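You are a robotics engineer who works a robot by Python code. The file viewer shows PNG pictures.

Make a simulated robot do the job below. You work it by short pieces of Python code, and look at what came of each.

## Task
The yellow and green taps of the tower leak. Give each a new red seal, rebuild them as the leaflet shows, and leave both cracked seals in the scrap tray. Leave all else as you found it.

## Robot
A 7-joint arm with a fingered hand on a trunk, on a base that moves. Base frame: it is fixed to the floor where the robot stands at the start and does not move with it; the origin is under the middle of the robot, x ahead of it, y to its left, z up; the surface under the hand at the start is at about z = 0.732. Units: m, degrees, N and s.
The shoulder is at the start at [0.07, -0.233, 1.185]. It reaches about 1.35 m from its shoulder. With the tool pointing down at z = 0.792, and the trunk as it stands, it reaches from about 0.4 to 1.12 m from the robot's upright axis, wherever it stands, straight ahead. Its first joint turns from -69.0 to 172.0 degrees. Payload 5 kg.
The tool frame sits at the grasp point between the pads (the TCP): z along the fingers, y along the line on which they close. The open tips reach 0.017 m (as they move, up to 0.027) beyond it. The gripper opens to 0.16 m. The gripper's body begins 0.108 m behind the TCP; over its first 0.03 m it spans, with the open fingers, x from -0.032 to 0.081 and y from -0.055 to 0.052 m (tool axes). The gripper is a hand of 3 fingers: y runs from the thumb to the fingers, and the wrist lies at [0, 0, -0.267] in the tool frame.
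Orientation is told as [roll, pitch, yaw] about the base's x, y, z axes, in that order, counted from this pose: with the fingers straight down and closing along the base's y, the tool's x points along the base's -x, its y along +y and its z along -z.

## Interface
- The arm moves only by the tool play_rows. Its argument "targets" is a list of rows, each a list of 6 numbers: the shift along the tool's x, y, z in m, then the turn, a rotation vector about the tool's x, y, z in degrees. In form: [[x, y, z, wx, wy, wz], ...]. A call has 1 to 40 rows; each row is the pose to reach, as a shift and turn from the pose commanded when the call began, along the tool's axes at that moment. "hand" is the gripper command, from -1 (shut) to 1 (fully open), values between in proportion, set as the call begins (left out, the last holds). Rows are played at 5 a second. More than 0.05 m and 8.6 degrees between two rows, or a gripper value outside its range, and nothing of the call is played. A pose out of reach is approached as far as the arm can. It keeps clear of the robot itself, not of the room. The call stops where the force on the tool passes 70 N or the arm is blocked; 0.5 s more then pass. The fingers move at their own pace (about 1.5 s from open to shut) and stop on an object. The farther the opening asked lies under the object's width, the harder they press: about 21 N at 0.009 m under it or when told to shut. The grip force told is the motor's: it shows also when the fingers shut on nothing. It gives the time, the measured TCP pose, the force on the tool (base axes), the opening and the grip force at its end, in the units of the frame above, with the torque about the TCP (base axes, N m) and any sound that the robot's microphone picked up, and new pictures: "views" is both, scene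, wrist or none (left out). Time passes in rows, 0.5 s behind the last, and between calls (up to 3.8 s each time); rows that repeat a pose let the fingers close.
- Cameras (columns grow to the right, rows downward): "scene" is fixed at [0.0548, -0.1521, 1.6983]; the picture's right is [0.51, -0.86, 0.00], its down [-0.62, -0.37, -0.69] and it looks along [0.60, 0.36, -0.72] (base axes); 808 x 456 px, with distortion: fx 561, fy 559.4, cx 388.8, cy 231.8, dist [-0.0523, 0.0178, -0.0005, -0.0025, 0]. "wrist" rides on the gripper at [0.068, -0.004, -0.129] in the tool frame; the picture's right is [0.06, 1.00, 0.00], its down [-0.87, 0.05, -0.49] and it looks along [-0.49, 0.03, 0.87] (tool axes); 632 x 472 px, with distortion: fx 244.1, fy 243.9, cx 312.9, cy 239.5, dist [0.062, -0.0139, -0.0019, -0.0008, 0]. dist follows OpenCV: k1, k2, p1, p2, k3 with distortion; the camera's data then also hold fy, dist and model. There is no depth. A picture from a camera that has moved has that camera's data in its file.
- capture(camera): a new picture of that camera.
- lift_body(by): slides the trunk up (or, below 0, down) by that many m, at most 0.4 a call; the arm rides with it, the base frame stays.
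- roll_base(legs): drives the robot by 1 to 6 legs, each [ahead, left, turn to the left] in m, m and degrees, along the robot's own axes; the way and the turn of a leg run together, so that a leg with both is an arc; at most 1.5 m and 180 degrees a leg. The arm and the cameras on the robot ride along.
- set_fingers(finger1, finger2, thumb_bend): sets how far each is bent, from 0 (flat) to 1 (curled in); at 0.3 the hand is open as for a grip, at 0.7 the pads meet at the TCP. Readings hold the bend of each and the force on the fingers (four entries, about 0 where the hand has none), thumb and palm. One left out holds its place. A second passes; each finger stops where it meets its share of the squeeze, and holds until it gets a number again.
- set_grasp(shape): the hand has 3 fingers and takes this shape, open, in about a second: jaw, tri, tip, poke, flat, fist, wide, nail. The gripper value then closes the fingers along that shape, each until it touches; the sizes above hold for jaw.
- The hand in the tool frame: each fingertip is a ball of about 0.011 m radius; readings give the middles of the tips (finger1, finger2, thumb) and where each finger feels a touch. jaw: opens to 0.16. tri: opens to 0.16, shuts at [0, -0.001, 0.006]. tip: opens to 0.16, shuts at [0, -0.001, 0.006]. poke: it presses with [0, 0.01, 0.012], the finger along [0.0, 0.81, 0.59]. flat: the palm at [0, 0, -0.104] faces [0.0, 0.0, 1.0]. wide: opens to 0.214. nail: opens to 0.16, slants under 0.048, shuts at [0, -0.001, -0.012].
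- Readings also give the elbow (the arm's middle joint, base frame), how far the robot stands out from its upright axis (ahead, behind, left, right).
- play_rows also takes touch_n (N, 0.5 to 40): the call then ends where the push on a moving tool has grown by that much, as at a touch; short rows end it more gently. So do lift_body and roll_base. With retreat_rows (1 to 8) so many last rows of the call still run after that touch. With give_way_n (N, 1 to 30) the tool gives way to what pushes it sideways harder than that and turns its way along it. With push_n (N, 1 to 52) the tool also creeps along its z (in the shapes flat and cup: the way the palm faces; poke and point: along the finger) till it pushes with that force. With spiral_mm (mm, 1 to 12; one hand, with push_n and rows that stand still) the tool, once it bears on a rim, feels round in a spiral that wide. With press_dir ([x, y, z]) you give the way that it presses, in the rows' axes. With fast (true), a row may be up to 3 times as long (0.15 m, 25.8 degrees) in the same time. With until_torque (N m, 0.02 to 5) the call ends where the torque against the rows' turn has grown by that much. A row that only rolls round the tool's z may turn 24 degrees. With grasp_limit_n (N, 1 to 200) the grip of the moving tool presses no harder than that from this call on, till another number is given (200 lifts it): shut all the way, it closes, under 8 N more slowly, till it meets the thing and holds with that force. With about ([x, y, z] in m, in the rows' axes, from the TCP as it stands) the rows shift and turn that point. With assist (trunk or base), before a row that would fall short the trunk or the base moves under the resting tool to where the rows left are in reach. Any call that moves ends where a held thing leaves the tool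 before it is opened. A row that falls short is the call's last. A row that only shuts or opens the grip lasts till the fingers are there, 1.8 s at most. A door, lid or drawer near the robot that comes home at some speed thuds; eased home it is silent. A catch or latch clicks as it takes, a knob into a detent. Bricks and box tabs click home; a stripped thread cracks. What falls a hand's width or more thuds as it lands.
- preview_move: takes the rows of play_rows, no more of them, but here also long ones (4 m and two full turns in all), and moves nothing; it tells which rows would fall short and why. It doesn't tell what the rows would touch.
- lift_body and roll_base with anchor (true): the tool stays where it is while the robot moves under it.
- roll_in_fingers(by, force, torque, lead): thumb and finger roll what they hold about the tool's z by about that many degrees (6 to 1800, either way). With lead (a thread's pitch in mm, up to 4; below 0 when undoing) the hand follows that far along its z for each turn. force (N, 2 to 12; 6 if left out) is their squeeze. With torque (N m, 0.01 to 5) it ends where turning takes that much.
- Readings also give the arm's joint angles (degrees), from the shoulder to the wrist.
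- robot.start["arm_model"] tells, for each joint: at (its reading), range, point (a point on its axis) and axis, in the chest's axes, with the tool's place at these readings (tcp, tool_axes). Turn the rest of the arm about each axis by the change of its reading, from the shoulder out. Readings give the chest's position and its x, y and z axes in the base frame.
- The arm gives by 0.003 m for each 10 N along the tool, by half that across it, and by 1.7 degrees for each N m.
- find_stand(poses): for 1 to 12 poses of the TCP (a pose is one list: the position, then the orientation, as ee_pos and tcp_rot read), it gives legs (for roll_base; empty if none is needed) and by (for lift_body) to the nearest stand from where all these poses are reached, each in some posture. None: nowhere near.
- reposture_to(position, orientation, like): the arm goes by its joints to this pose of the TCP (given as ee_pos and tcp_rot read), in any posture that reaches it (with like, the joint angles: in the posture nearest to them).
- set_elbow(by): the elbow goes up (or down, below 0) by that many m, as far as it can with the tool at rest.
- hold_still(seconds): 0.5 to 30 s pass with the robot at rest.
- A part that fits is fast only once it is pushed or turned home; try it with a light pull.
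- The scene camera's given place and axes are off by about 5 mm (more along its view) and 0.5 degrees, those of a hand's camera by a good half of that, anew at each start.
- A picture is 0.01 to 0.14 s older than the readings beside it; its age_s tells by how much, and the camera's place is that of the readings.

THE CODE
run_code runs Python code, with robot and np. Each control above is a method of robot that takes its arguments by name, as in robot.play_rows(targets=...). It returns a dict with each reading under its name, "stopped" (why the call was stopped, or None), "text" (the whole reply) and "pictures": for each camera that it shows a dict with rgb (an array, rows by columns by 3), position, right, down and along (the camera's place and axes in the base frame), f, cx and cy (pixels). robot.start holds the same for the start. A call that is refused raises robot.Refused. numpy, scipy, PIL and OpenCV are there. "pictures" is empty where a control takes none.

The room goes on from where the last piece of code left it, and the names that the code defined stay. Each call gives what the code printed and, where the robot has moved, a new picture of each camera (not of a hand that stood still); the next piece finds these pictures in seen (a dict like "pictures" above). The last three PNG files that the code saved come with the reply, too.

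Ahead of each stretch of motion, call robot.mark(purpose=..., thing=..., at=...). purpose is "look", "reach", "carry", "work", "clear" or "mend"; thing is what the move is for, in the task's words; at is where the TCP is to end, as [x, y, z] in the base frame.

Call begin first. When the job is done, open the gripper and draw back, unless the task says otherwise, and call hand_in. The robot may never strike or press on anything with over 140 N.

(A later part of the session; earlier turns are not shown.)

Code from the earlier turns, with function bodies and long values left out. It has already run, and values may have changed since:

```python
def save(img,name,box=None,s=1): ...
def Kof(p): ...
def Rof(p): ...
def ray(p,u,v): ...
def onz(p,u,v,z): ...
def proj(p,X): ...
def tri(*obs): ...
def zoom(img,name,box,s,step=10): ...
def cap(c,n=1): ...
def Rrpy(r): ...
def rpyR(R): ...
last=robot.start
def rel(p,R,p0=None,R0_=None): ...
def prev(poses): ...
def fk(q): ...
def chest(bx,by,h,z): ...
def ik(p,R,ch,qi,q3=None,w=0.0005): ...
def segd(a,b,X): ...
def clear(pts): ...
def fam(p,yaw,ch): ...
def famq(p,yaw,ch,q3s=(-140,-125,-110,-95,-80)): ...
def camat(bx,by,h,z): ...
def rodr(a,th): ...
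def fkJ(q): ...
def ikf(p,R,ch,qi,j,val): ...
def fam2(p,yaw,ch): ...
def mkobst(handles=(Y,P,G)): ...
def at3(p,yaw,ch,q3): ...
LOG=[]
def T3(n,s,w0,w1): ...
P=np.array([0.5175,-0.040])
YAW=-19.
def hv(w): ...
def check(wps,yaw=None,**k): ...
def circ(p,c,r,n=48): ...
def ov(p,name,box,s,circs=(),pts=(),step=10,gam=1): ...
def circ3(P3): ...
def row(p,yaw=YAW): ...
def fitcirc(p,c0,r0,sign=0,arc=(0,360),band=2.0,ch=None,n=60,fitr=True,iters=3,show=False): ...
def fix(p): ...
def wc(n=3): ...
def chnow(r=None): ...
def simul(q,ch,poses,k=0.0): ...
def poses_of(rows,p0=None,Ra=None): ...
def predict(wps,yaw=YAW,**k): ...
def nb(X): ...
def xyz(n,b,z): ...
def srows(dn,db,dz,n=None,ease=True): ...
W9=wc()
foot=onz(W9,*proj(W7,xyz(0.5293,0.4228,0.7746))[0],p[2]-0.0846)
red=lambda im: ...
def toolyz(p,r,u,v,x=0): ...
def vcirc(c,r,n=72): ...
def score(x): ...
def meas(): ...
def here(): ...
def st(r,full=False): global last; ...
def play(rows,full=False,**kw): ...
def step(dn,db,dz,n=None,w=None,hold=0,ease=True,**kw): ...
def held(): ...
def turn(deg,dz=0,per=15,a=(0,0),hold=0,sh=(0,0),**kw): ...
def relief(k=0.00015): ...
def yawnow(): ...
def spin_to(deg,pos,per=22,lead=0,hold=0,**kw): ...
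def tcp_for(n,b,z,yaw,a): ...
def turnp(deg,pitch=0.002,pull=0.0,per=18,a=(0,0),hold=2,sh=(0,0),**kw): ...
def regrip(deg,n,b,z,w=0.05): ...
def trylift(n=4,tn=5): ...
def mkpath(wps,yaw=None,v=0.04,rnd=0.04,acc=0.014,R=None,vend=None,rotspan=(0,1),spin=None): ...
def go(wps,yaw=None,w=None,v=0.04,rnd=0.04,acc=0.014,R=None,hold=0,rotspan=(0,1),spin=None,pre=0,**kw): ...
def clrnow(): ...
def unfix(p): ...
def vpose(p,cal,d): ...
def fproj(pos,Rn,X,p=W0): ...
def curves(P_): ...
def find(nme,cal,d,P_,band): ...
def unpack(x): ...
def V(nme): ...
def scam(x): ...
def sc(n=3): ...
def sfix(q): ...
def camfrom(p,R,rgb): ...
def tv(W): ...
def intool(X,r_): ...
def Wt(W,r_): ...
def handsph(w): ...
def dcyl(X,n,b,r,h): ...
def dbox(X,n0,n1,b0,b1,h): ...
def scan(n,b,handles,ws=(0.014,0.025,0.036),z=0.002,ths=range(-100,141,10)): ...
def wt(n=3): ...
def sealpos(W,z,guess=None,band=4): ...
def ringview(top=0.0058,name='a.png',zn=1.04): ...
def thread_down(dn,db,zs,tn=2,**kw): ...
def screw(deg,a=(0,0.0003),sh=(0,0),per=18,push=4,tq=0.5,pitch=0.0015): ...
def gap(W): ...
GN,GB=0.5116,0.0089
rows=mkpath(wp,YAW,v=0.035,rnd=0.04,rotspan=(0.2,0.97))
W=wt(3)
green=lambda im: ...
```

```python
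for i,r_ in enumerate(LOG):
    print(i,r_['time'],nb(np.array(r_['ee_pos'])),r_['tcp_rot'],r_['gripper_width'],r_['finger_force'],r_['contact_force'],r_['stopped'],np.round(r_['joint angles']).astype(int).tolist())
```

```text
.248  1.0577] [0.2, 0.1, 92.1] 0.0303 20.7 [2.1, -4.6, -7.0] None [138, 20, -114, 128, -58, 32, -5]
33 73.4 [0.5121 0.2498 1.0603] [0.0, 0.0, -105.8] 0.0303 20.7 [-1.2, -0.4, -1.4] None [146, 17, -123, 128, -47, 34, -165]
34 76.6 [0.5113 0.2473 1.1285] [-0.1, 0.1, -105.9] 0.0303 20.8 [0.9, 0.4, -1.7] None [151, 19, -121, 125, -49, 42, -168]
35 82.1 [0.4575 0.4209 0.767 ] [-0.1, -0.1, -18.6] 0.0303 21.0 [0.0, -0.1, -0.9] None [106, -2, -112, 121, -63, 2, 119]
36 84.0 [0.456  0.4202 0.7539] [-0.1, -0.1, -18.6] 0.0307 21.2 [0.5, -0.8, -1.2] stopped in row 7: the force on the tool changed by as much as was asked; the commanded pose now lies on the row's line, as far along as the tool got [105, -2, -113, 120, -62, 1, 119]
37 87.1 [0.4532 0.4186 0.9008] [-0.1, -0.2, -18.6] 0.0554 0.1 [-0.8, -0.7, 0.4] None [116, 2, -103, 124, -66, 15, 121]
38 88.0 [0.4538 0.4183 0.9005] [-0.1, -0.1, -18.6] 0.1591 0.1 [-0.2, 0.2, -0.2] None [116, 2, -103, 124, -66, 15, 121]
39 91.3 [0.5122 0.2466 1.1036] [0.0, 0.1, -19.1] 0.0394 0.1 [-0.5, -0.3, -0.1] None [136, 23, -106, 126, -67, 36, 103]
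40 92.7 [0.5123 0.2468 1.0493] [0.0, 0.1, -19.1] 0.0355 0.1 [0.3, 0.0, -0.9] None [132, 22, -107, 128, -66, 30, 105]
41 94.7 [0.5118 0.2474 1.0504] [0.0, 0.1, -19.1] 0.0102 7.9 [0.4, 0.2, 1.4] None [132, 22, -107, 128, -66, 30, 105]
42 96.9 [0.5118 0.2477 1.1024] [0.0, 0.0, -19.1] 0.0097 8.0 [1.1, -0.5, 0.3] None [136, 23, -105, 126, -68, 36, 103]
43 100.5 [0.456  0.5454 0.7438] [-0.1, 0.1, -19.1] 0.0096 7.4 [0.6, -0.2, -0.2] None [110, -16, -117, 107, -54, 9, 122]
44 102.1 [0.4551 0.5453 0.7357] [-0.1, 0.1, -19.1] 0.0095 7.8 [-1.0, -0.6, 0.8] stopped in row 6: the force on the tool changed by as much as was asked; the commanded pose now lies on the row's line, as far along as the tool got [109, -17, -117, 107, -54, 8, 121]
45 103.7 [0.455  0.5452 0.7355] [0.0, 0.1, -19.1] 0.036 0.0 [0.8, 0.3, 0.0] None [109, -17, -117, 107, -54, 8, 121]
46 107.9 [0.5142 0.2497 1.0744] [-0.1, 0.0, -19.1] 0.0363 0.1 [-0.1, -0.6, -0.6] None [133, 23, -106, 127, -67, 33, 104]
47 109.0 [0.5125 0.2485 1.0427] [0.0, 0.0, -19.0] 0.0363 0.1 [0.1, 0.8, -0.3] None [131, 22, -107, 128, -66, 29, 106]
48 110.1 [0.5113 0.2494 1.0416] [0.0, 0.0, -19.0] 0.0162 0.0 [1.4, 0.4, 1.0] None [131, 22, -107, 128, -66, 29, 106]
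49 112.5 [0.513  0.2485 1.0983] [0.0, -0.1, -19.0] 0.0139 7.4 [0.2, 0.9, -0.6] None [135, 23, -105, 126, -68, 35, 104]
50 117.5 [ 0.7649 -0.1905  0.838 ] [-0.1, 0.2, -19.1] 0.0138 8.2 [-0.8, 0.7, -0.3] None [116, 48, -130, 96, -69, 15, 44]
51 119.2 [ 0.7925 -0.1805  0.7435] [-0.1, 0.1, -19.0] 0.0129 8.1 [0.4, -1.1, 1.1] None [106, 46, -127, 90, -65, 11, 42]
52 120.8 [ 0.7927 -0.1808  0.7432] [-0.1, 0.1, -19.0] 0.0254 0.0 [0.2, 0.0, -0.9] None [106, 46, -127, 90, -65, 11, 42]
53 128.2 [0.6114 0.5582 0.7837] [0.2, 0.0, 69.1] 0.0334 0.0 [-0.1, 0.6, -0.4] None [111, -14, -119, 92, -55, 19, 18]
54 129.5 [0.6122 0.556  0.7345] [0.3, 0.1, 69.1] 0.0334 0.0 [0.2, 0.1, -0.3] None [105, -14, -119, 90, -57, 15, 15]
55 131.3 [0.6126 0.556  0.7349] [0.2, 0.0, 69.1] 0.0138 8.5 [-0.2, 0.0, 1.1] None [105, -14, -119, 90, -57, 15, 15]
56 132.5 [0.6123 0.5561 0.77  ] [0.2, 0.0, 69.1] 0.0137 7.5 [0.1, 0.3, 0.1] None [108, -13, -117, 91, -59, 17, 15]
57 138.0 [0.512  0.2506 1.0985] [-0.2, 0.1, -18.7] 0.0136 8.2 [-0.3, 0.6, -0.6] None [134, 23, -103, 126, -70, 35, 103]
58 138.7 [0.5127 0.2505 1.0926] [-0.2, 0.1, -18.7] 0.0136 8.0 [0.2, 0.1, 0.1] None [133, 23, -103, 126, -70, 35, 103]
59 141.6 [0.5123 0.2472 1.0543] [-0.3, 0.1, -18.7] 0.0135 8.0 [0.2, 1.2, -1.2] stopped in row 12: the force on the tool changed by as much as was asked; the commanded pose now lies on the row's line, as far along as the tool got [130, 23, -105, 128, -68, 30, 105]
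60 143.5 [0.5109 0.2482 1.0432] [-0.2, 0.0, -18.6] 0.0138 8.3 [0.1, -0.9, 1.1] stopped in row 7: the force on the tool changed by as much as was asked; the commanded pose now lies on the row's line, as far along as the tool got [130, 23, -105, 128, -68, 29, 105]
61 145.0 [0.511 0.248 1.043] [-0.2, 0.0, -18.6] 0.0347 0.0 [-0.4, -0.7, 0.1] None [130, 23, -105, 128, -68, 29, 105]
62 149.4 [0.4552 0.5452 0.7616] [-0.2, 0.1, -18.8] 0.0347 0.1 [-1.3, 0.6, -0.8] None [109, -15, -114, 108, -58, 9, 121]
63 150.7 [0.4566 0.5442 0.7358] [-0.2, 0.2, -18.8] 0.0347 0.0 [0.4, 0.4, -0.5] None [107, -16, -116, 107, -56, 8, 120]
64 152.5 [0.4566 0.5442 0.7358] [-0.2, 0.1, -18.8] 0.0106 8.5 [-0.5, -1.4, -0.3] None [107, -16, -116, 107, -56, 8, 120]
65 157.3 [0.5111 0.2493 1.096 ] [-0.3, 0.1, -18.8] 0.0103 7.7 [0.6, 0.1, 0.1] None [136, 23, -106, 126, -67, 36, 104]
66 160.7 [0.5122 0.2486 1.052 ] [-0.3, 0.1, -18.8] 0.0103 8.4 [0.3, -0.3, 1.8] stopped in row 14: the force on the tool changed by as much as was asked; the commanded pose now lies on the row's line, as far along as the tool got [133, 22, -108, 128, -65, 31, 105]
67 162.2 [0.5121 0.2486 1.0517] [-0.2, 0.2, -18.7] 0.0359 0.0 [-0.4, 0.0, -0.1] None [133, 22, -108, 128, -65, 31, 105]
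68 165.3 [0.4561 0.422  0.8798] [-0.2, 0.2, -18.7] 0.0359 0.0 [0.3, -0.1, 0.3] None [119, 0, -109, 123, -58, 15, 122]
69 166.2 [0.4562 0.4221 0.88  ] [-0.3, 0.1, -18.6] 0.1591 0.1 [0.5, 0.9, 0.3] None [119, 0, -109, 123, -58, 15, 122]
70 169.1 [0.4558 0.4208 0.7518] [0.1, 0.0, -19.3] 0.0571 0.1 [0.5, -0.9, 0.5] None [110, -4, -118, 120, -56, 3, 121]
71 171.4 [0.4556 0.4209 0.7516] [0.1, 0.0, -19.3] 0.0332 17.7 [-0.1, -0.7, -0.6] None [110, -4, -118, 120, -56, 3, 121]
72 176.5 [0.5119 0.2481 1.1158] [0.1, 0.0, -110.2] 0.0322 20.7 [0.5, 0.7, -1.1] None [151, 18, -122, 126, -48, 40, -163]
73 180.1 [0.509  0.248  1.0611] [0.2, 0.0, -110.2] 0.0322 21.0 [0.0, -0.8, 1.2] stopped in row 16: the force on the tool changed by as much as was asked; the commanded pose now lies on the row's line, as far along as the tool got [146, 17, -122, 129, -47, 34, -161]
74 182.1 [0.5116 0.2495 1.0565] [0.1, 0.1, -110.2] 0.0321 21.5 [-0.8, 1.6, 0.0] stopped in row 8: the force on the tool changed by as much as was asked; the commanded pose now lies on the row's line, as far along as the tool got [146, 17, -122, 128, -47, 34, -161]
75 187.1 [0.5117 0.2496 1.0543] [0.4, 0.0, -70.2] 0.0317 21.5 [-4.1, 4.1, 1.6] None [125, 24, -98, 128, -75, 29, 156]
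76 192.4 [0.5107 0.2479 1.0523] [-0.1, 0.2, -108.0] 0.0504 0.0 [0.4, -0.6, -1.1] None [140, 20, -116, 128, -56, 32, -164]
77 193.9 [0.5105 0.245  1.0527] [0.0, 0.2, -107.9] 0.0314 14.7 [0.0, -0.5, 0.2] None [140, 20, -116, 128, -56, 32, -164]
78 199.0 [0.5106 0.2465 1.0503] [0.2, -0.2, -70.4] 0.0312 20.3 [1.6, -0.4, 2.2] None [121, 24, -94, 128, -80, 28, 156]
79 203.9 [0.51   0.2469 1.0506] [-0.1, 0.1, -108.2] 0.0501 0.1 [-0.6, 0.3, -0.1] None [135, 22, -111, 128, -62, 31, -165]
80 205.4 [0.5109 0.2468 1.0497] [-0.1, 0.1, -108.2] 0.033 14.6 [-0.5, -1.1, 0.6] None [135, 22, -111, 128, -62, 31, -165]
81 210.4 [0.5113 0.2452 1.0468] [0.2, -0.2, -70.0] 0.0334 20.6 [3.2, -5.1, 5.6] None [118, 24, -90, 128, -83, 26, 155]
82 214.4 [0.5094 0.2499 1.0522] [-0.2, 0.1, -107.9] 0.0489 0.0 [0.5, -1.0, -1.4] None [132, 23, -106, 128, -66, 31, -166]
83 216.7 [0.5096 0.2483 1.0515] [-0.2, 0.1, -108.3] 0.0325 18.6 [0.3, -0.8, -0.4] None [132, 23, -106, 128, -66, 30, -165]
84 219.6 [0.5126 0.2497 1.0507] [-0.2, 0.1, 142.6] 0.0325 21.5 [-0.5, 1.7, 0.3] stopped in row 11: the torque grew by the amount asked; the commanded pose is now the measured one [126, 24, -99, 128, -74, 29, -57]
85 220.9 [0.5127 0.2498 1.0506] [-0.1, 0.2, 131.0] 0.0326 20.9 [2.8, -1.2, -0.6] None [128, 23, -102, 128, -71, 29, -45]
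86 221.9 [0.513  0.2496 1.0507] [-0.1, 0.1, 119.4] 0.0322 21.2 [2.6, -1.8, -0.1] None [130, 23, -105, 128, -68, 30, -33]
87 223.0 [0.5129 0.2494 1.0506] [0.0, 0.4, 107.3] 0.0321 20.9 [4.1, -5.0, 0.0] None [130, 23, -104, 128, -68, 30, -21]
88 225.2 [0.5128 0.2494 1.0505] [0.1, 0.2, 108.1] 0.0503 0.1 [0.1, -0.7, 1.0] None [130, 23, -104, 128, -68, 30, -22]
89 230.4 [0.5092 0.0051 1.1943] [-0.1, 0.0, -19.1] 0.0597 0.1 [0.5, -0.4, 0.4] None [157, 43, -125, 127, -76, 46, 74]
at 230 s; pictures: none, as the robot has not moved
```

```python
for i,r_ in enumerate(LOG[:14]):
    print(i,r_['time'],nb(np.array(r_['ee_pos'])),r_['tcp_rot'],r_['gripper_width'],r_['finger_force'],r_['contact_force'],r_['stopped'],r_['fingertips'])
step(0.0018,0.0006,1.1467-1.1950,n=5)
play([[0]*6]*3,hand=-1,grasp_limit_n=200)
held()
```

```text
0 2.3 [0.545  0.5472 1.2213] [-0.1, 0.0, -19.8] 0.1601 0.2 [0.1, -0.2, -0.5] None [[0.015, 0.09, 0.0055], [-0.0143, 0.0895, 0.006], [0.0003, -0.0919, 0.0048]]
1 5.5 [0.5027 0.2458 1.206 ] [0.2, 0.1, -18.7] 0.0645 0.0 [0.0, 0.3, 0.6] None [[0.0144, 0.0434, 0.0057], [-0.0154, 0.0427, 0.0057], [0.0007, -0.0453, 0.0049]]
2 7.0 [0.5064 0.2469 1.1455] [-0.1, -0.1, -19.1] 0.0645 0.1 [0.3, -0.1, 0.6] None [[0.0144, 0.0434, 0.0057], [-0.0154, 0.0427, 0.0057], [0.0007, -0.0453, 0.0049]]
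3 9.7 [0.5066 0.2473 1.1453] [-0.1, -0.1, -19.1] 0.0134 6.9 [0.3, 0.2, 0.7] None [[0.0152, 0.011, 0.0071], [-0.0155, 0.0214, 0.0057], [0.0, -0.021, 0.0047]]
4 11.5 [0.5114 0.2483 1.1467] [0.0, 0.0, -19.1] 0.0308 0.0 [-0.2, -0.6, 0.2] None [[0.0157, 0.0275, 0.0062], [-0.0144, 0.0267, 0.0065], [-0.0002, -0.0277, 0.0056]]
5 13.0 [0.5118 0.2474 1.1468] [0.0, 0.0, -19.1] 0.0157 21.2 [-0.5, -0.2, 0.3] None [[0.015, 0.0182, 0.0062], [-0.015, 0.0182, 0.0059], [0.0003, -0.019, 0.0051]]
6 14.9 [0.5114 0.2494 1.1626] [0.0, 0.0, -19.1] 0.0156 21.2 [0.4, -0.3, -0.1] None [[0.015, 0.0182, 0.0062], [-0.015, 0.0182, 0.0059], [0.0002, -0.0184, 0.0059]]
7 18.5 [0.5282 0.4221 0.8592] [-0.1, 0.0, -19.1] 0.0157 20.9 [0.0, 0.3, 0.1] None [[0.015, 0.0182, 0.0062], [-0.015, 0.0182, 0.0059], [0.0, -0.018, 0.0043]]
8 19.5 [0.5349 0.4241 0.834 ] [-0.1, 0.0, -19.1] 0.0157 21.2 [0.5, 0.6, 0.2] None [[0.015, 0.0182, 0.0062], [-0.015, 0.0182, 0.0059], [0.0, -0.018, 0.0043]]
9 20.1 [0.5332 0.4233 0.8327] [0.0, 0.0, -19.1] 0.0157 20.6 [-0.7, -0.2, 0.0] None [[0.015, 0.0182, 0.0062], [-0.015, 0.0182, 0.0059], [0.0, -0.018, 0.0043]]
10 22.5 [0.5309 0.4229 0.8131] [0.0, 0.0, -19.1] 0.0157 21.0 [-0.5, 0.1, 0.9] stopped in row 8: the force on the tool changed by as much as was asked; the commanded pose now lies on the row's line, as far along as the tool got [[0.015, 0.0182, 0.0062], [-0.015, 0.0182, 0.0059], [-0.0001, -0.0187, 0.0041]]
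11 25.5 [0.5319 0.4222 0.9068] [0.0, 0.0, -19.1] 0.0494 0.2 [0.6, 0.0, 0.2] None [[0.0156, 0.0353, 0.0056], [-0.0153, 0.0348, 0.0061], [0.0004, -0.037, 0.0048]]
12 26.4 [0.5316 0.4221 0.9066] [0.0, 0.0, -19.1] 0.1589 0.0 [0.0, -0.8, -0.4] None [[0.0151, 0.089, 0.0066], [-0.0151, 0.089, 0.007], [-0.0001, -0.0891, 0.0058]]
13 29.6 [0.515  0.2484 1.1095] [0.2, 0.1, -19.0] 0.0567 0.0 [0.2, -0.3, 0.1] None [[0.0151, 0.0379, 0.0061], [-0.0149, 0.0379, 0.0052], [-0.0011, -0.0399, 0.0053]]
t 231.8 stop: None | nbz [0.5093 0.006  1.1471] cmd [0.5129 0.0065 1.1467] rot [-0.2, 0.0, -19.1] F [-0.4, -0.2, 0.7] T [-0.02, 0.0, 0.02] w 0.0597 g 0.1
   q [153.7, 43.6, -125.0, 129.6, -73.3, 41.0, 77.3] ff [0.0, 0.0, 0.0, 0.0, 0.1, 0.0] 
t 234.7 stop: None | nbz [0.51   0.0067 1.1466] cmd [0.5129 0.0065 1.1467] rot [-0.1, 0.0, -19.1] F [0.0, -0.2, -0.4] T [0.01, -0.02, -0.01] w 0.0182 g 17.3
   q [153.6, 43.7, -125.0, 129.7, -73.3, 41.0, 77.4] ff [6.7, 5.7, 0.0, 0.0, 13.2, 0.1] {'mean force': [-0.15, 0.17, -0.06], 'touch': [[0.0096, 0.0095, 0.0048], [-0.0089, 0.0121, 0.005], [-0.0014, -0.0126, 0.0031]]}
tips centre [-0.0001  0.001 ] r 0.0106 nbz [0.5101 0.0077 1.1411] [[0.0153, 0.0162, 0.006], [-0.0147, 0.017, 0.0065], [-0.0002, -0.0206, 0.0039]] [[0.0096, 0.0095, 0.0048], [-0.0089, 0.0121, 0.005], [-0.0014, -0.0126, 0.0031]]
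at 235 s; pictures: scene, wrist
```

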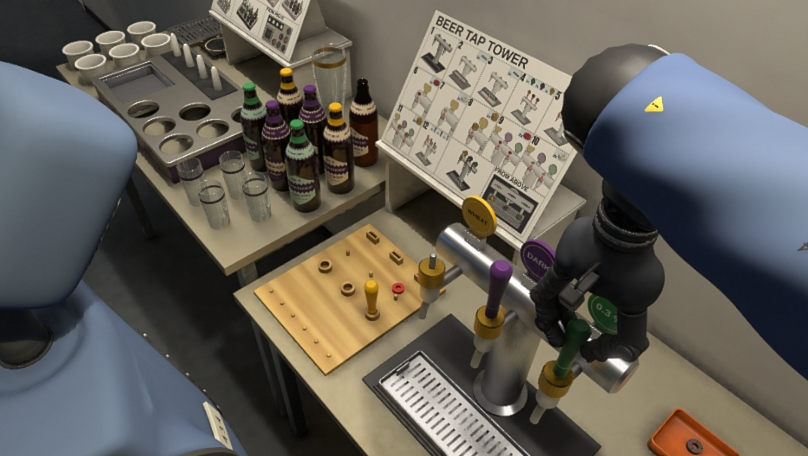

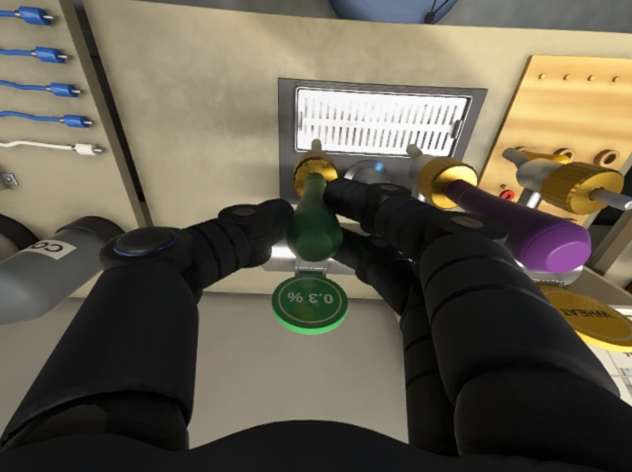

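```python
robot.mark(purpose='work',thing='green tap handle',at=[float(x) for x in xyz(GN,GB,1.165)])
R=here()[1]
r=play([[*(R.T@xyz(0.0005*min(i,2)/2,0,0.002*i)),0,0,0] for i in range(1,9)],touch_n=12)
print(r['text'][-400:]);held()
```

```text
t 236.7 stop: None | nbz [0.514  0.006  1.1625] cmd [0.5134 0.0065 1.1627] rot [-0.1, 0.0, -19.1] F [-0.5, -0.4, -0.5] T [0.04, 0.04, -0.03] w 0.0178 g 21.1
   q [154.4, 43.3, -124.5, 128.4, -74.4, 42.5, 76.1] ff [9.1, 8.5, 0.1, 0.1, 18.3, 0.0] {'touch': [[0.0098, 0.0099, 0.005], [-0.0107, 0.012, 0.0054], [-0.0008, -0.012, 0.003]], 'heard': 'pop'}
 43.3, -124.5, 128.4, -74.4, 42.5, 76.1]
elbow: [0.1213, -0.404, 1.5628]
joints allow a turn about the tool's z of: [90.0, -250.0]
trunk travel left (down, up): [-0.573, 0.367]
robot x, y, heading: [0.0657, 0.2486, -19.6]
stands out: [0.597, 0.28, 0.28, 0.698]
chest position: [0.065, 0.2462, 1.18]
chest axes: [[0.9415, -0.3371, -0.0029], [0.3371, 0.9415, 0.0041], [0.0014, -0.0048, 1.0]]
heard: pop
tips centre [-0.0001  0.0013] r 0.0105 nbz [0.5142 0.0072 1.157 ] [[0.0153, 0.0162, 0.006], [-0.0147, 0.017, 0.0065], [0.0004, -0.0202, 0.0042]] [[0.0098, 0.0099, 0.005], [-0.0107, 0.012, 0.0054], [-0.0008, -0.012, 0.003]]
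at 237 s; pictures: scene, wrist
```

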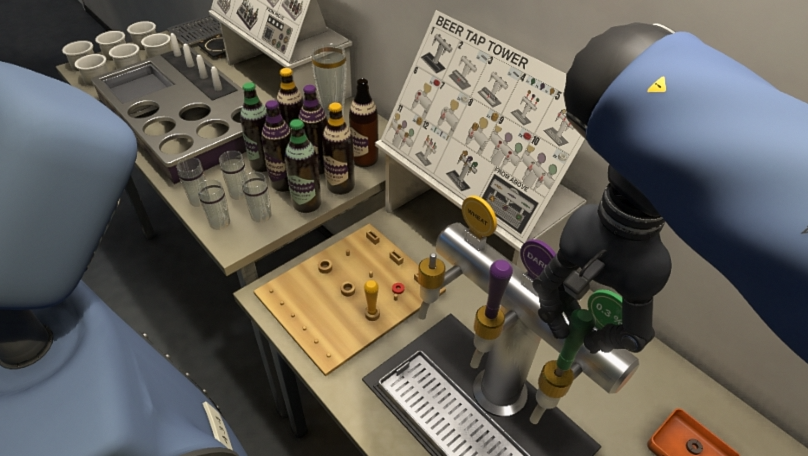

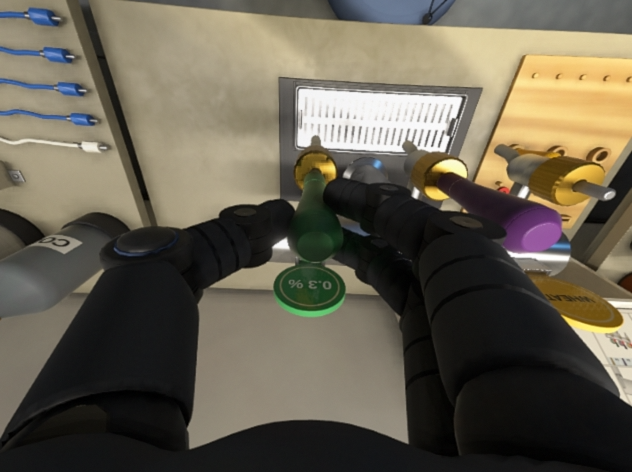

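```python
obst=mkobst((P,))
wp=[xyz(0.5125,0.0065,1.285),xyz(0.515,0.22,1.29),xyz(0.531,0.53,1.12),xyz(0.5318,0.5935,0.96),xyz(0.5318,0.5935,0.838)]
predict(wp,v=0.048,rnd=0.08)
rows=mkpath(wp,YAW,v=0.048,rnd=0.08)
for q in poses_of(rows): print(nb(q[0]))
print(robot.preview_move(targets=rows)['text'])
```

```text
pred q [ 118.  -18. -116.   96.  -53.   23.  115.] elbow [0.56   0.0371 1.4118] min clr 0.218 end clr 0.218 q range [ 118.  -18. -125.   96.  -80.   23.   69.] [ 160.   43. -104.  127.  -53.   55.  115.]
[0.5133 0.0065 1.1724]
[0.5132 0.0065 1.1958]
[0.5129 0.0085 1.233 ]
[0.5129 0.0317 1.2728]
[0.5133 0.0762 1.2865]
[0.5139 0.1235 1.2877]
[0.5145 0.1708 1.2873]
[0.5157 0.2175 1.2799]
[0.5173 0.2623 1.265 ]
[0.5194 0.3045 1.2437]
[0.5215 0.3459 1.221 ]
[0.5236 0.3874 1.1982]
[0.5258 0.4288 1.1755]
[0.5279 0.4701 1.1525]
[0.5297 0.5075 1.1237]
[0.5308 0.5377 1.0875]
[0.5314 0.5595 1.0456]
[0.5316 0.576  1.0012]
[0.5317 0.5873 0.9553]
[0.5318 0.5929 0.9084]
[0.5318 0.5935 0.8711]
[0.5318 0.5935 0.8477]
[0.5318 0.5935 0.838 ]
every row is in reach
fingertips at the last pose, as now bent (base frame): [[0.684, 0.412, 0.831], [0.713, 0.403, 0.831], [0.687, 0.373, 0.833]]
at 237 s; pictures: scene, wrist
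```

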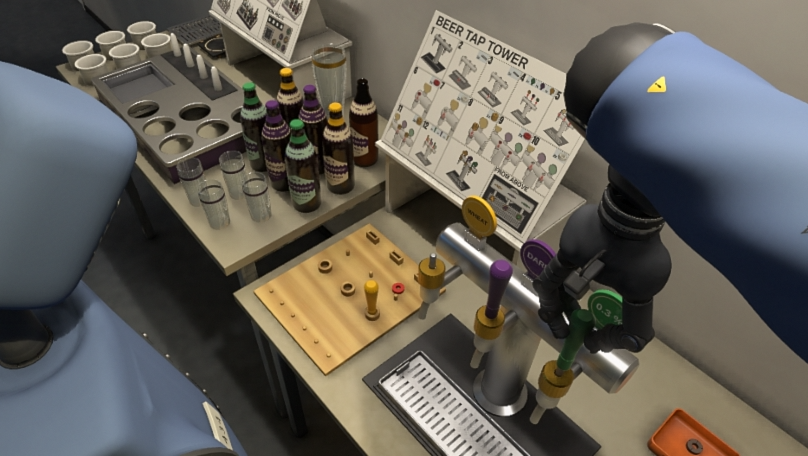

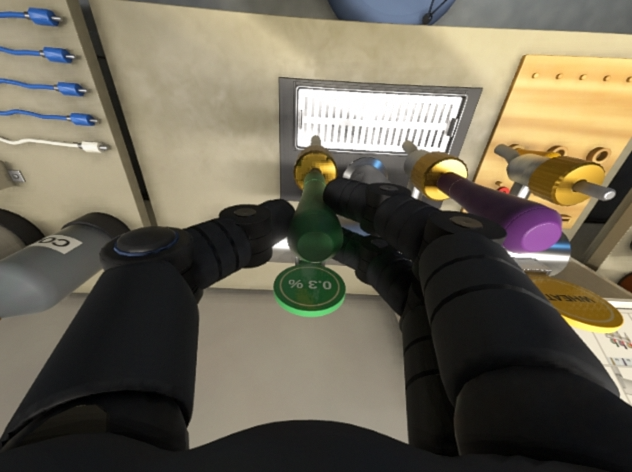

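```python
robot.mark(purpose='carry',thing='green tap handle',at=[float(x) for x in xyz(0.5318,0.5935,0.813)])
r=play(rows+[rows[-1]])
W=wt(3);p,R=meas();held()
foot_=p+R@np.array([0,0.001,0.0846])
ov(W,'a.png',(280,130,360,240),9,[(xyz(0.5318,0.5945,0.746),0.010),(foot_,0.009),(xyz(0.5318,0.5945,0.746),0.016)],gam=0.6)
```

```text
t 242.4 stop: None | nbz [0.5322 0.5914 0.8362] cmd [0.5318 0.5935 0.838 ] rot [-0.2, 0.0, -19.1] F [-0.3, 0.8, -0.4] T [-0.04, 0.0, -0.02] w 0.0178 g 20.8
   q [117.8, -17.3, -115.2, 97.6, -53.4, 21.8, 115.4] ff [9.9, 10.6, 0.0, 0.0, 17.8, 0.0] {'touch': [[0.0087, 0.0098, 0.0053], [-0.0099, 0.0115, 0.0049], [-0.0013, -0.0107, 0.003]]}
tips centre [-0.0008  0.001 ] r 0.0102 nbz [0.533  0.5924 0.8307] [[0.0151, 0.0151, 0.0062], [-0.0147, 0.017, 0.0065], [0.0004, -0.0202, 0.0042]] [[0.0087, 0.0098, 0.0053], [-0.0099, 0.0115, 0.0049], [-0.0013, -0.0107, 0.003]]
at 242 s; pictures: scene, wrist, a.png
```

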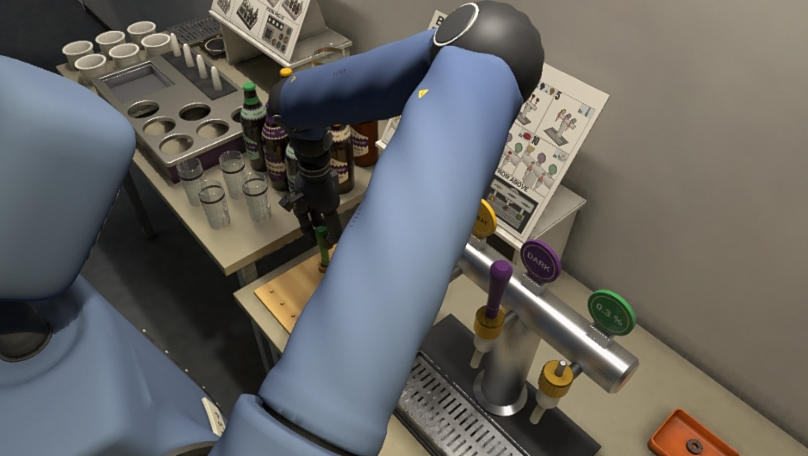

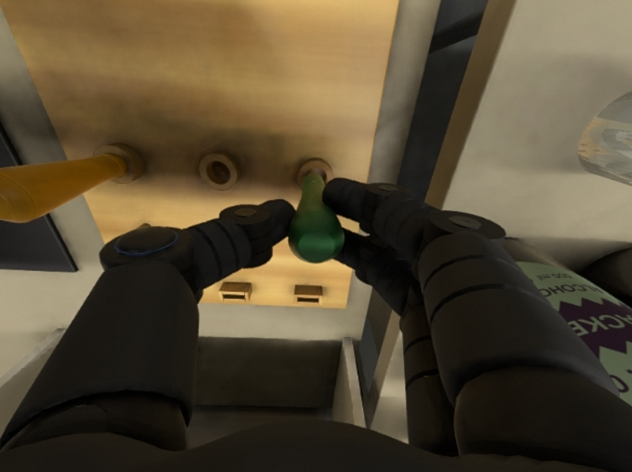

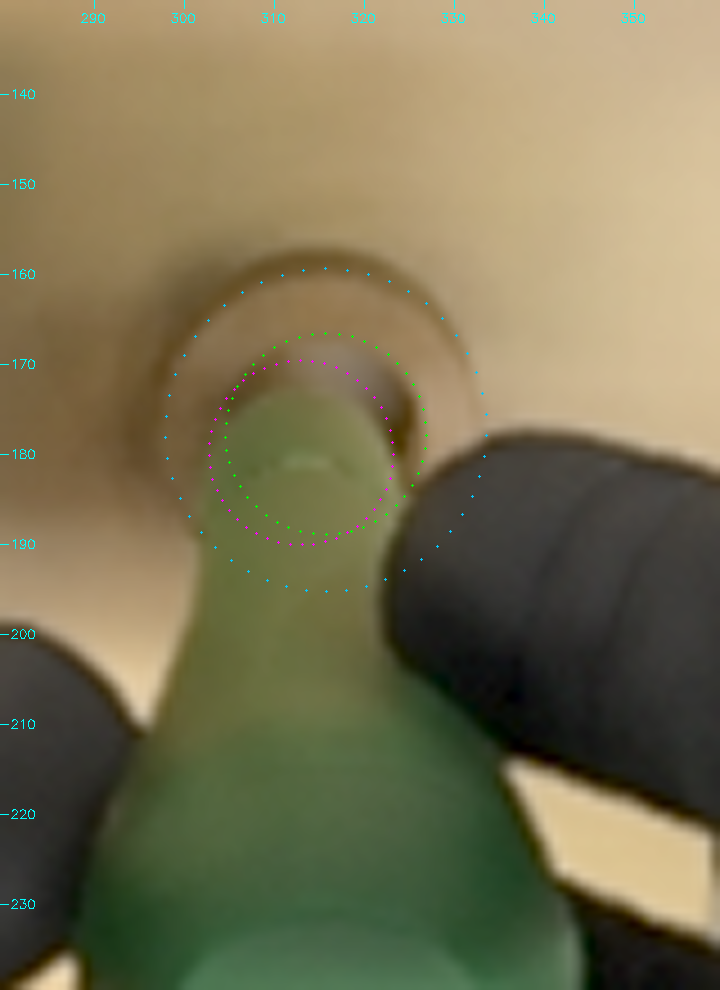

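```python
print(foot)
gr=lambda im:(im[...,1]-0.85*im[...,0])
for d in (0.081,0.0846):
    c,rr,e=fitcirc(W,p+R@np.array([-0.002,0.001,d]),0.009,ch=gr,sign=-1,arc=(100,260),band=4,fitr=False);print('foot',d,nb(c),rr,e)
c2,rr,e=fitcirc(W,xyz(0.5318,0.594,0.746),0.0097,arc=(95,220),band=2,fitr=False);print('ring in',nb(c2),rr,e)
c3,rr,e=fitcirc(W,xyz(0.5318,0.594,0.746),0.0155,arc=(95,300),band=1.5);print('ring out',nb(c3),rr,e)
c4,rr,e=fitcirc(W,xyz(0.5318,0.5092,0.746),0.010,band=2);print('ring2 in',nb(c4),rr,e)
ov(W,'a.png',(285,150,345,210),14,[(c,0.009),(c2,0.0097),(c3,0.0155)],gam=0.6)
ov(W9,'b.png',(285,150,345,210),14,gam=0.6)
ov(W,'c.png',(190,140,250,200),14,[(c4,rr)],gam=0.6)
```

```text
[0.6414 0.2319 0.7481]
foot 0.081 [0.5339 0.5923 0.7552] 0.009 0.1911326159562662
foot 0.0846 [0.5348 0.5923 0.7516] 0.009 0.20840982246689768
ring in [0.5319 0.5943 0.746 ] 0.0097 0.12637424906100184
ring out [0.5329 0.5944 0.746 ] 0.016560503639097425 0.3957164350934115
ring2 in [0.5325 0.508  0.746 ] 0.010198640552807703 0.0816399977564578
at 242 s; pictures: a.png, b.png, c.png
```

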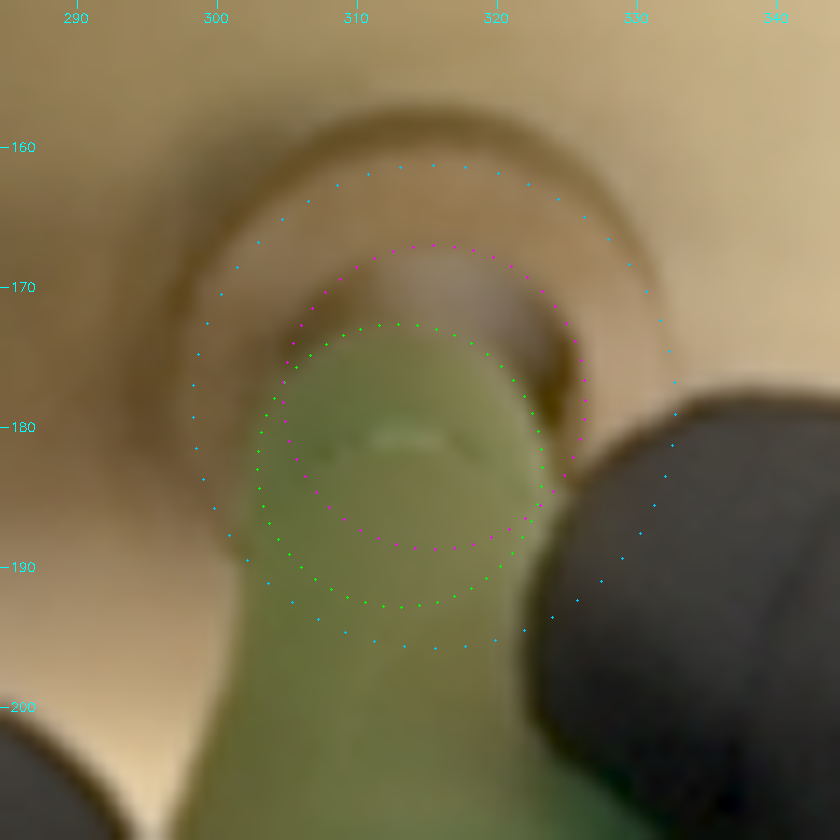

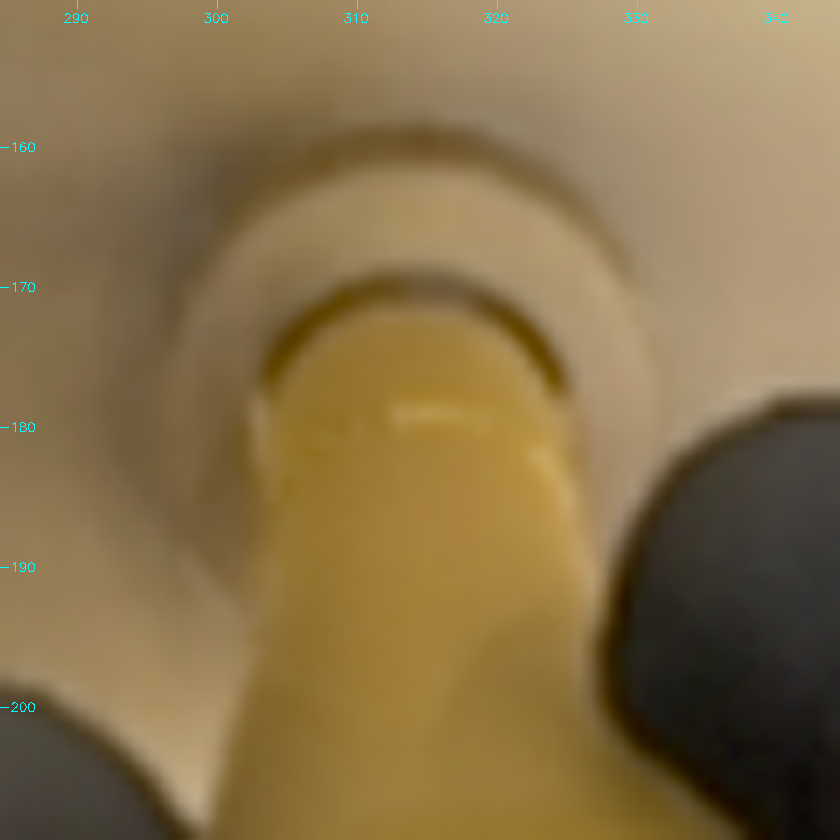

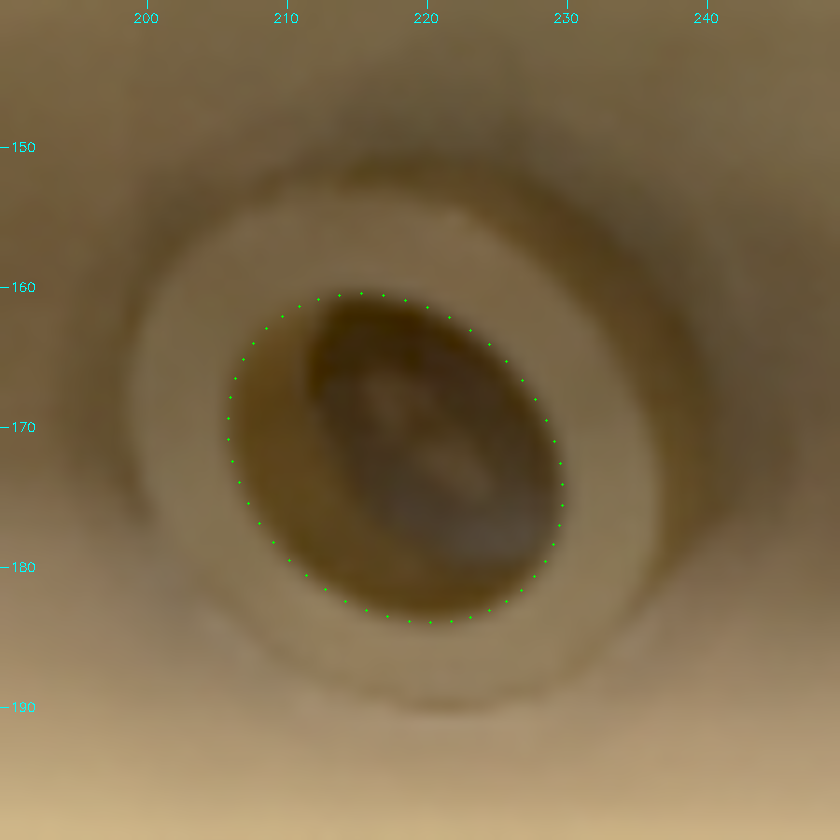

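```python
R=here()[1]
zs=[0.001,0.003,0.005,0.008,0.011,0.014,0.017,0.019,0.021,0.023,0.025,0.027]
fr=[0.6,1,1,1,1,1,1,1,1,1,1,1]
r=play([[*(R.T@xyz(-0.0017*f,0.002*f,-z)),0,0,0] for z,f in zip(zs,fr)],touch_n=4)
W=wt(2);ov(W,'a.png',(285,150,345,210),14,gam=0.6)
```

```text
t 245.5 stop: stopped in row 12: the force on the tool changed by as much as was asked; the commanded pose now lies on the row's line, as far along as the tool got | nbz [0.5315 0.5952 0.8122] cmd [0.5301 0.5955 0.8122] rot [-0.3, -0.1, -19.0] F [-0.5, -1.0, 0.9] T [-0.06, 0.01, 0.03] w 0.0165 g 20.9
   q [115.2, -17.8, -115.2, 97.0, -54.6, 19.7, 114.9] ff [9.9, 10.7, 0.1, 0.0, 17.9, 0.0] {'touch': [[0.0093, 0.0107, 0.0046], [-0.0099, 0.0122, 0.0049], [-0.0016, -0.0128, 0.0038]]}
at 245 s; pictures: scene, wrist, a.png
```

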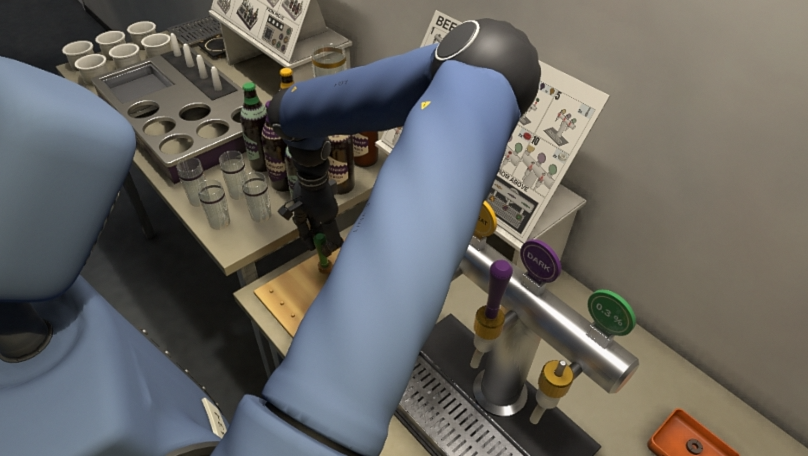

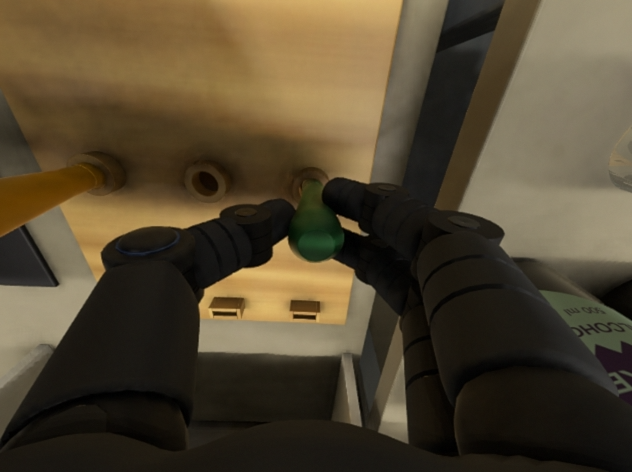

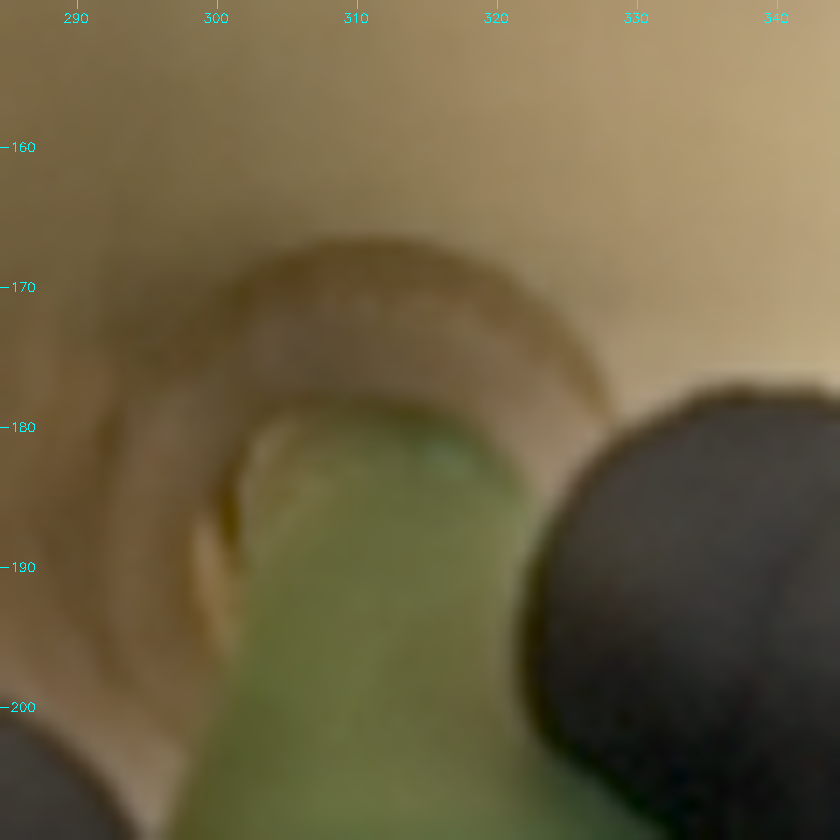

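```python
HG_put=nb(meas()[0]).copy()
for i,r_ in enumerate(LOG[13:34]):
    print(i+13,r_['time'],nb(np.array(r_['ee_pos'])),r_['tcp_rot'][2],r_['gripper_width'],r_['finger_force'],r_['contact_force'],r_['torque'],(r_['stopped'] or '')[:40],np.round(r_['joint angles'][6]),r_.get('heard'))
wp=[xyz(0.5305,0.5950,0.93),xyz(0.52,0.42,1.20),xyz(0.512,0.25,1.23),tcp_for(GN,GB,1.23,-100,(0,0.001)),tcp_for(GN,GB,1.115,-100,(0,0.001))]
rows=mkpath(wp,-100,v=0.048,rnd=0.07,rotspan=(0.2,0.8))
predict(wp,-100,v=0.048,rnd=0.07,rotspan=(0.2,0.8))
for q in poses_of(rows): print(nb(q[0]),rpyR(q[1]).round())
print(robot.preview_move(targets=rows)['text'])
```

```text
13 29.6 [0.515  0.2484 1.1095] -19.0 0.0567 0.0 [0.2, -0.3, 0.1] [0.02, -0.01, 0.01]  103.0 None
14 31.1 [0.5131 0.248  1.0515] -19.0 0.0567 0.1 [0.0, 0.2, 0.4] [0.02, -0.01, 0.0]  105.0 None
15 32.8 [0.5131 0.2477 1.0513] -19.0 0.0334 14.4 [0.0, -0.7, 0.2] [0.03, -0.01, 0.04]  105.0 None
16 34.3 [0.5144 0.2488 1.0528] 25.5 0.0327 21.7 [5.5, -3.6, -2.1] [-0.05, -0.01, -0.19]  61.0 None
17 36.5 [0.5104 0.2519 1.0537] 161.4 0.0327 21.7 [-5.6, 2.3, -3.5] [-0.01, 0.0, -0.04]  -73.0 None
18 38.1 [0.5105 0.247  1.0536] -106.6 0.0327 20.9 [-3.1, -5.2, -2.9] [-0.06, -0.04, -0.06]  -164.0 None
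19 39.2 [0.5104 0.2468 1.0535] -106.6 0.0327 21.3 [0.0, -2.0, -0.7] [0.0, -0.05, -0.04] stopped in row 3: the force on the tool  -164.0 None
20 44.0 [0.5106 0.2486 1.0548] -72.2 0.0502 0.0 [-0.1, -0.3, -0.8] [0.01, 0.0, -0.05]  159.0 None
21 45.5 [0.51   0.2487 1.0546] -71.8 0.0329 14.5 [-1.5, -0.7, 0.0] [0.0, -0.02, -0.03]  158.0 None
22 47.9 [0.5128 0.2485 1.0553] 88.4 0.0326 21.2 [2.4, -5.4, 0.6] [-0.03, -0.05, -0.03]  -1.0 None
23 49.0 [0.5129 0.2485 1.0554] 88.5 0.0327 21.4 [1.7, -3.5, -0.1] [-0.04, -0.01, 0.04] stopped in row 3: the force on the tool  -1.0 None
24 51.5 [0.5111 0.2485 1.057 ] -107.8 0.0323 20.9 [-0.7, 2.4, -12.9] [0.03, -0.02, 0.0]  -163.0 None
25 55.5 [0.5102 0.2477 1.0566] -73.1 0.05 0.1 [-0.2, -0.7, -0.5] [-0.02, 0.01, -0.03]  159.0 None
26 57.0 [0.51   0.2475 1.0566] -72.7 0.0331 14.5 [-0.3, -0.3, -0.4] [-0.06, 0.03, -0.04]  159.0 None
27 59.6 [0.5129 0.2476 1.0571] 92.5 0.0314 20.9 [3.5, -5.4, -2.0] [-0.03, -0.07, -0.04]  -5.0 None
28 61.9 [0.5116 0.2498 1.0577] -107.5 0.0311 21.3 [-1.5, -3.0, -3.9] [0.0, -0.03, -0.05]  -163.0 None
29 62.9 [0.5114 0.2497 1.0575] -107.3 0.0311 20.7 [0.5, -2.4, -2.2] [0.02, -0.06, -0.03] stopped in row 2: the force on the tool  -163.0 None
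30 66.8 [0.5099 0.2488 1.0551] -73.0 0.0494 0.0 [0.4, 0.2, 0.4] [0.0, -0.01, -0.04]  159.0 None
31 68.5 [0.5095 0.2487 1.0548] -72.8 0.0324 17.7 [-1.5, 0.9, -0.7] [0.01, 0.01, -0.05]  159.0 None
32 71.1 [0.5119 0.248  1.0577] 92.1 0.0303 20.7 [2.1, -4.6, -7.0] [-0.02, -0.02, -0.03]  -5.0 None
33 73.4 [0.5121 0.2498 1.0603] -105.8 0.0303 20.7 [-1.2, -0.4, -1.4] [-0.03, 0.02, 0.02]  -165.0 None
pred q [ 139.   49. -109.  131.  -84.   36.  159.] elbow [ 0.1729 -0.4584  1.4723] min clr 0.202 end clr 0.246 q range [ 116.  -17. -115.   97.  -89.   20.  114.] [145.  49. -98. 131. -55.  47. 161.]
[0.5301 0.5955 0.8217] [  0.   0. -19.]
[0.5302 0.5954 0.8448] [  0.   0. -19.]
[0.5303 0.5942 0.8815] [  0.   0. -19.]
[0.5299 0.5855 0.9272] [  0.   0. -19.]
[0.5289 0.5678 0.9702] [  0.   0. -19.]
[0.5274 0.5433 1.0098] [  0.   0. -22.]
[0.5259 0.518  1.0488] [  0.   0. -29.]
[0.5244 0.4926 1.0879] [  0.   0. -36.]
[0.5228 0.4673 1.127 ] [  0.   0. -43.]
[0.5212 0.4399 1.1646] [  0.   0. -49.]
[0.5193 0.4037 1.1935] [  0.   0. -56.]
[0.5172 0.3604 1.2102] [  0.   0. -63.]
[0.5151 0.3147 1.2186] [  0.   0. -70.]
[0.5133 0.2686 1.2251] [  0.   0. -76.]
[0.5121 0.2221 1.2289] [  0.   0. -83.]
[0.5116 0.1756 1.23  ] [  0.   0. -90.]
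[0.5113 0.129  1.23  ] [  0.   0. -97.]
[0.511  0.0824 1.23  ] [   0.    0. -100.]
[0.5108 0.0372 1.2211] [   0.    0. -100.]
[0.5106 0.0111 1.1842] [   0.    0. -100.]
[0.5106 0.0087 1.1476] [   0.    0. -100.]
[0.5106 0.0087 1.1245] [   0.    0. -100.]
[0.5106 0.0087 1.115 ] [   0.    0. -100.]
every row is in reach
fingertips at the last pose, as now bent (base frame): [[0.503, -0.143, 1.11], [0.499, -0.173, 1.11], [0.466, -0.151, 1.112]]
at 245 s; pictures: scene, wrist
```

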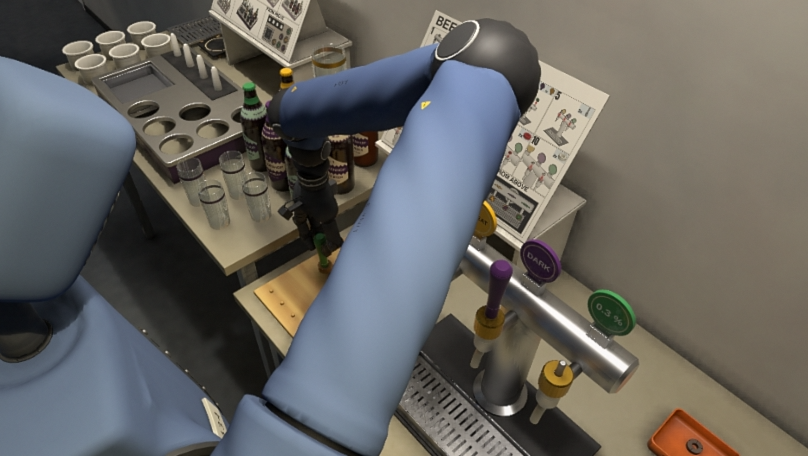

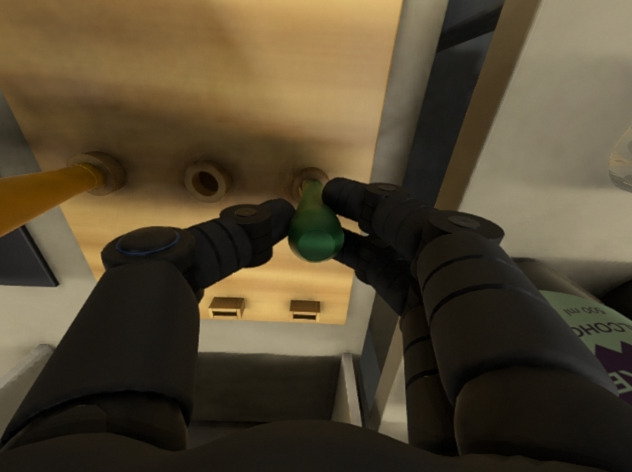

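```python
robot.mark(purpose='clear',thing='green tap handle',at=[float(x) for x in xyz(0.5303,0.595,0.88)])
play([[0]*6]*2,hand=hv(0.054))
robot.mark(purpose='reach',thing='green tap bonnet',at=[float(x) for x in tcp_for(GN,GB,1.053,-100,(0,0.001))])
wp[-1]=tcp_for(GN,GB,1.105,-100,(0,0.001))
r=go(wp,-100,v=0.048,rnd=0.07,rotspan=(0.2,0.8),hold=1)
W=wt(3)
c,rr,e=fitcirc(W,xyz(GN,GB,1.062),0.019,band=3);print(nb(c),rr,e)
ov(W,'a.png',(270,140,360,250),9,[(xyz(GN,GB,1.062),0.02),(xyz(GN,GB,1.088),0.005),(xyz(GN,GB,1.062),0.005)],gam=0.6)
```

```text
t 247.0 stop: None | nbz [0.5314 0.5955 0.8119] cmd [0.5301 0.5955 0.8122] rot [-0.2, -0.1, -19.0] F [0.0, -0.8, -0.6] T [0.03, 0.05, -0.03] w 0.0552 g 0.1
   q [115.2, -17.8, -115.3, 97.0, -54.5, 19.6, 114.9] ff [0.1, 0.1, 0.1, 0.0, 0.1, 0.0] {'mean force': [0.29, -0.13, 0.5]}
t 252.8 stop: None | nbz [0.5096 0.0111 1.1072] cmd [0.5106 0.0087 1.105 ] rot [0.1, -0.1, -100.0] F [-0.4, -0.9, 0.4] T [0.03, -0.03, 0.01] w 0.0552 g 0.0
   q [148.0, 45.0, -122.0, 132.0, -73.6, 36.5, 161.1] ff [0.0, 0.0, 0.0, 0.0, 0.0, 0.0] 
[0.5109 0.0093 1.062 ] 0.0186817628625856 0.09279408832039557
at 253 s; pictures: scene, wrist, a.png
```

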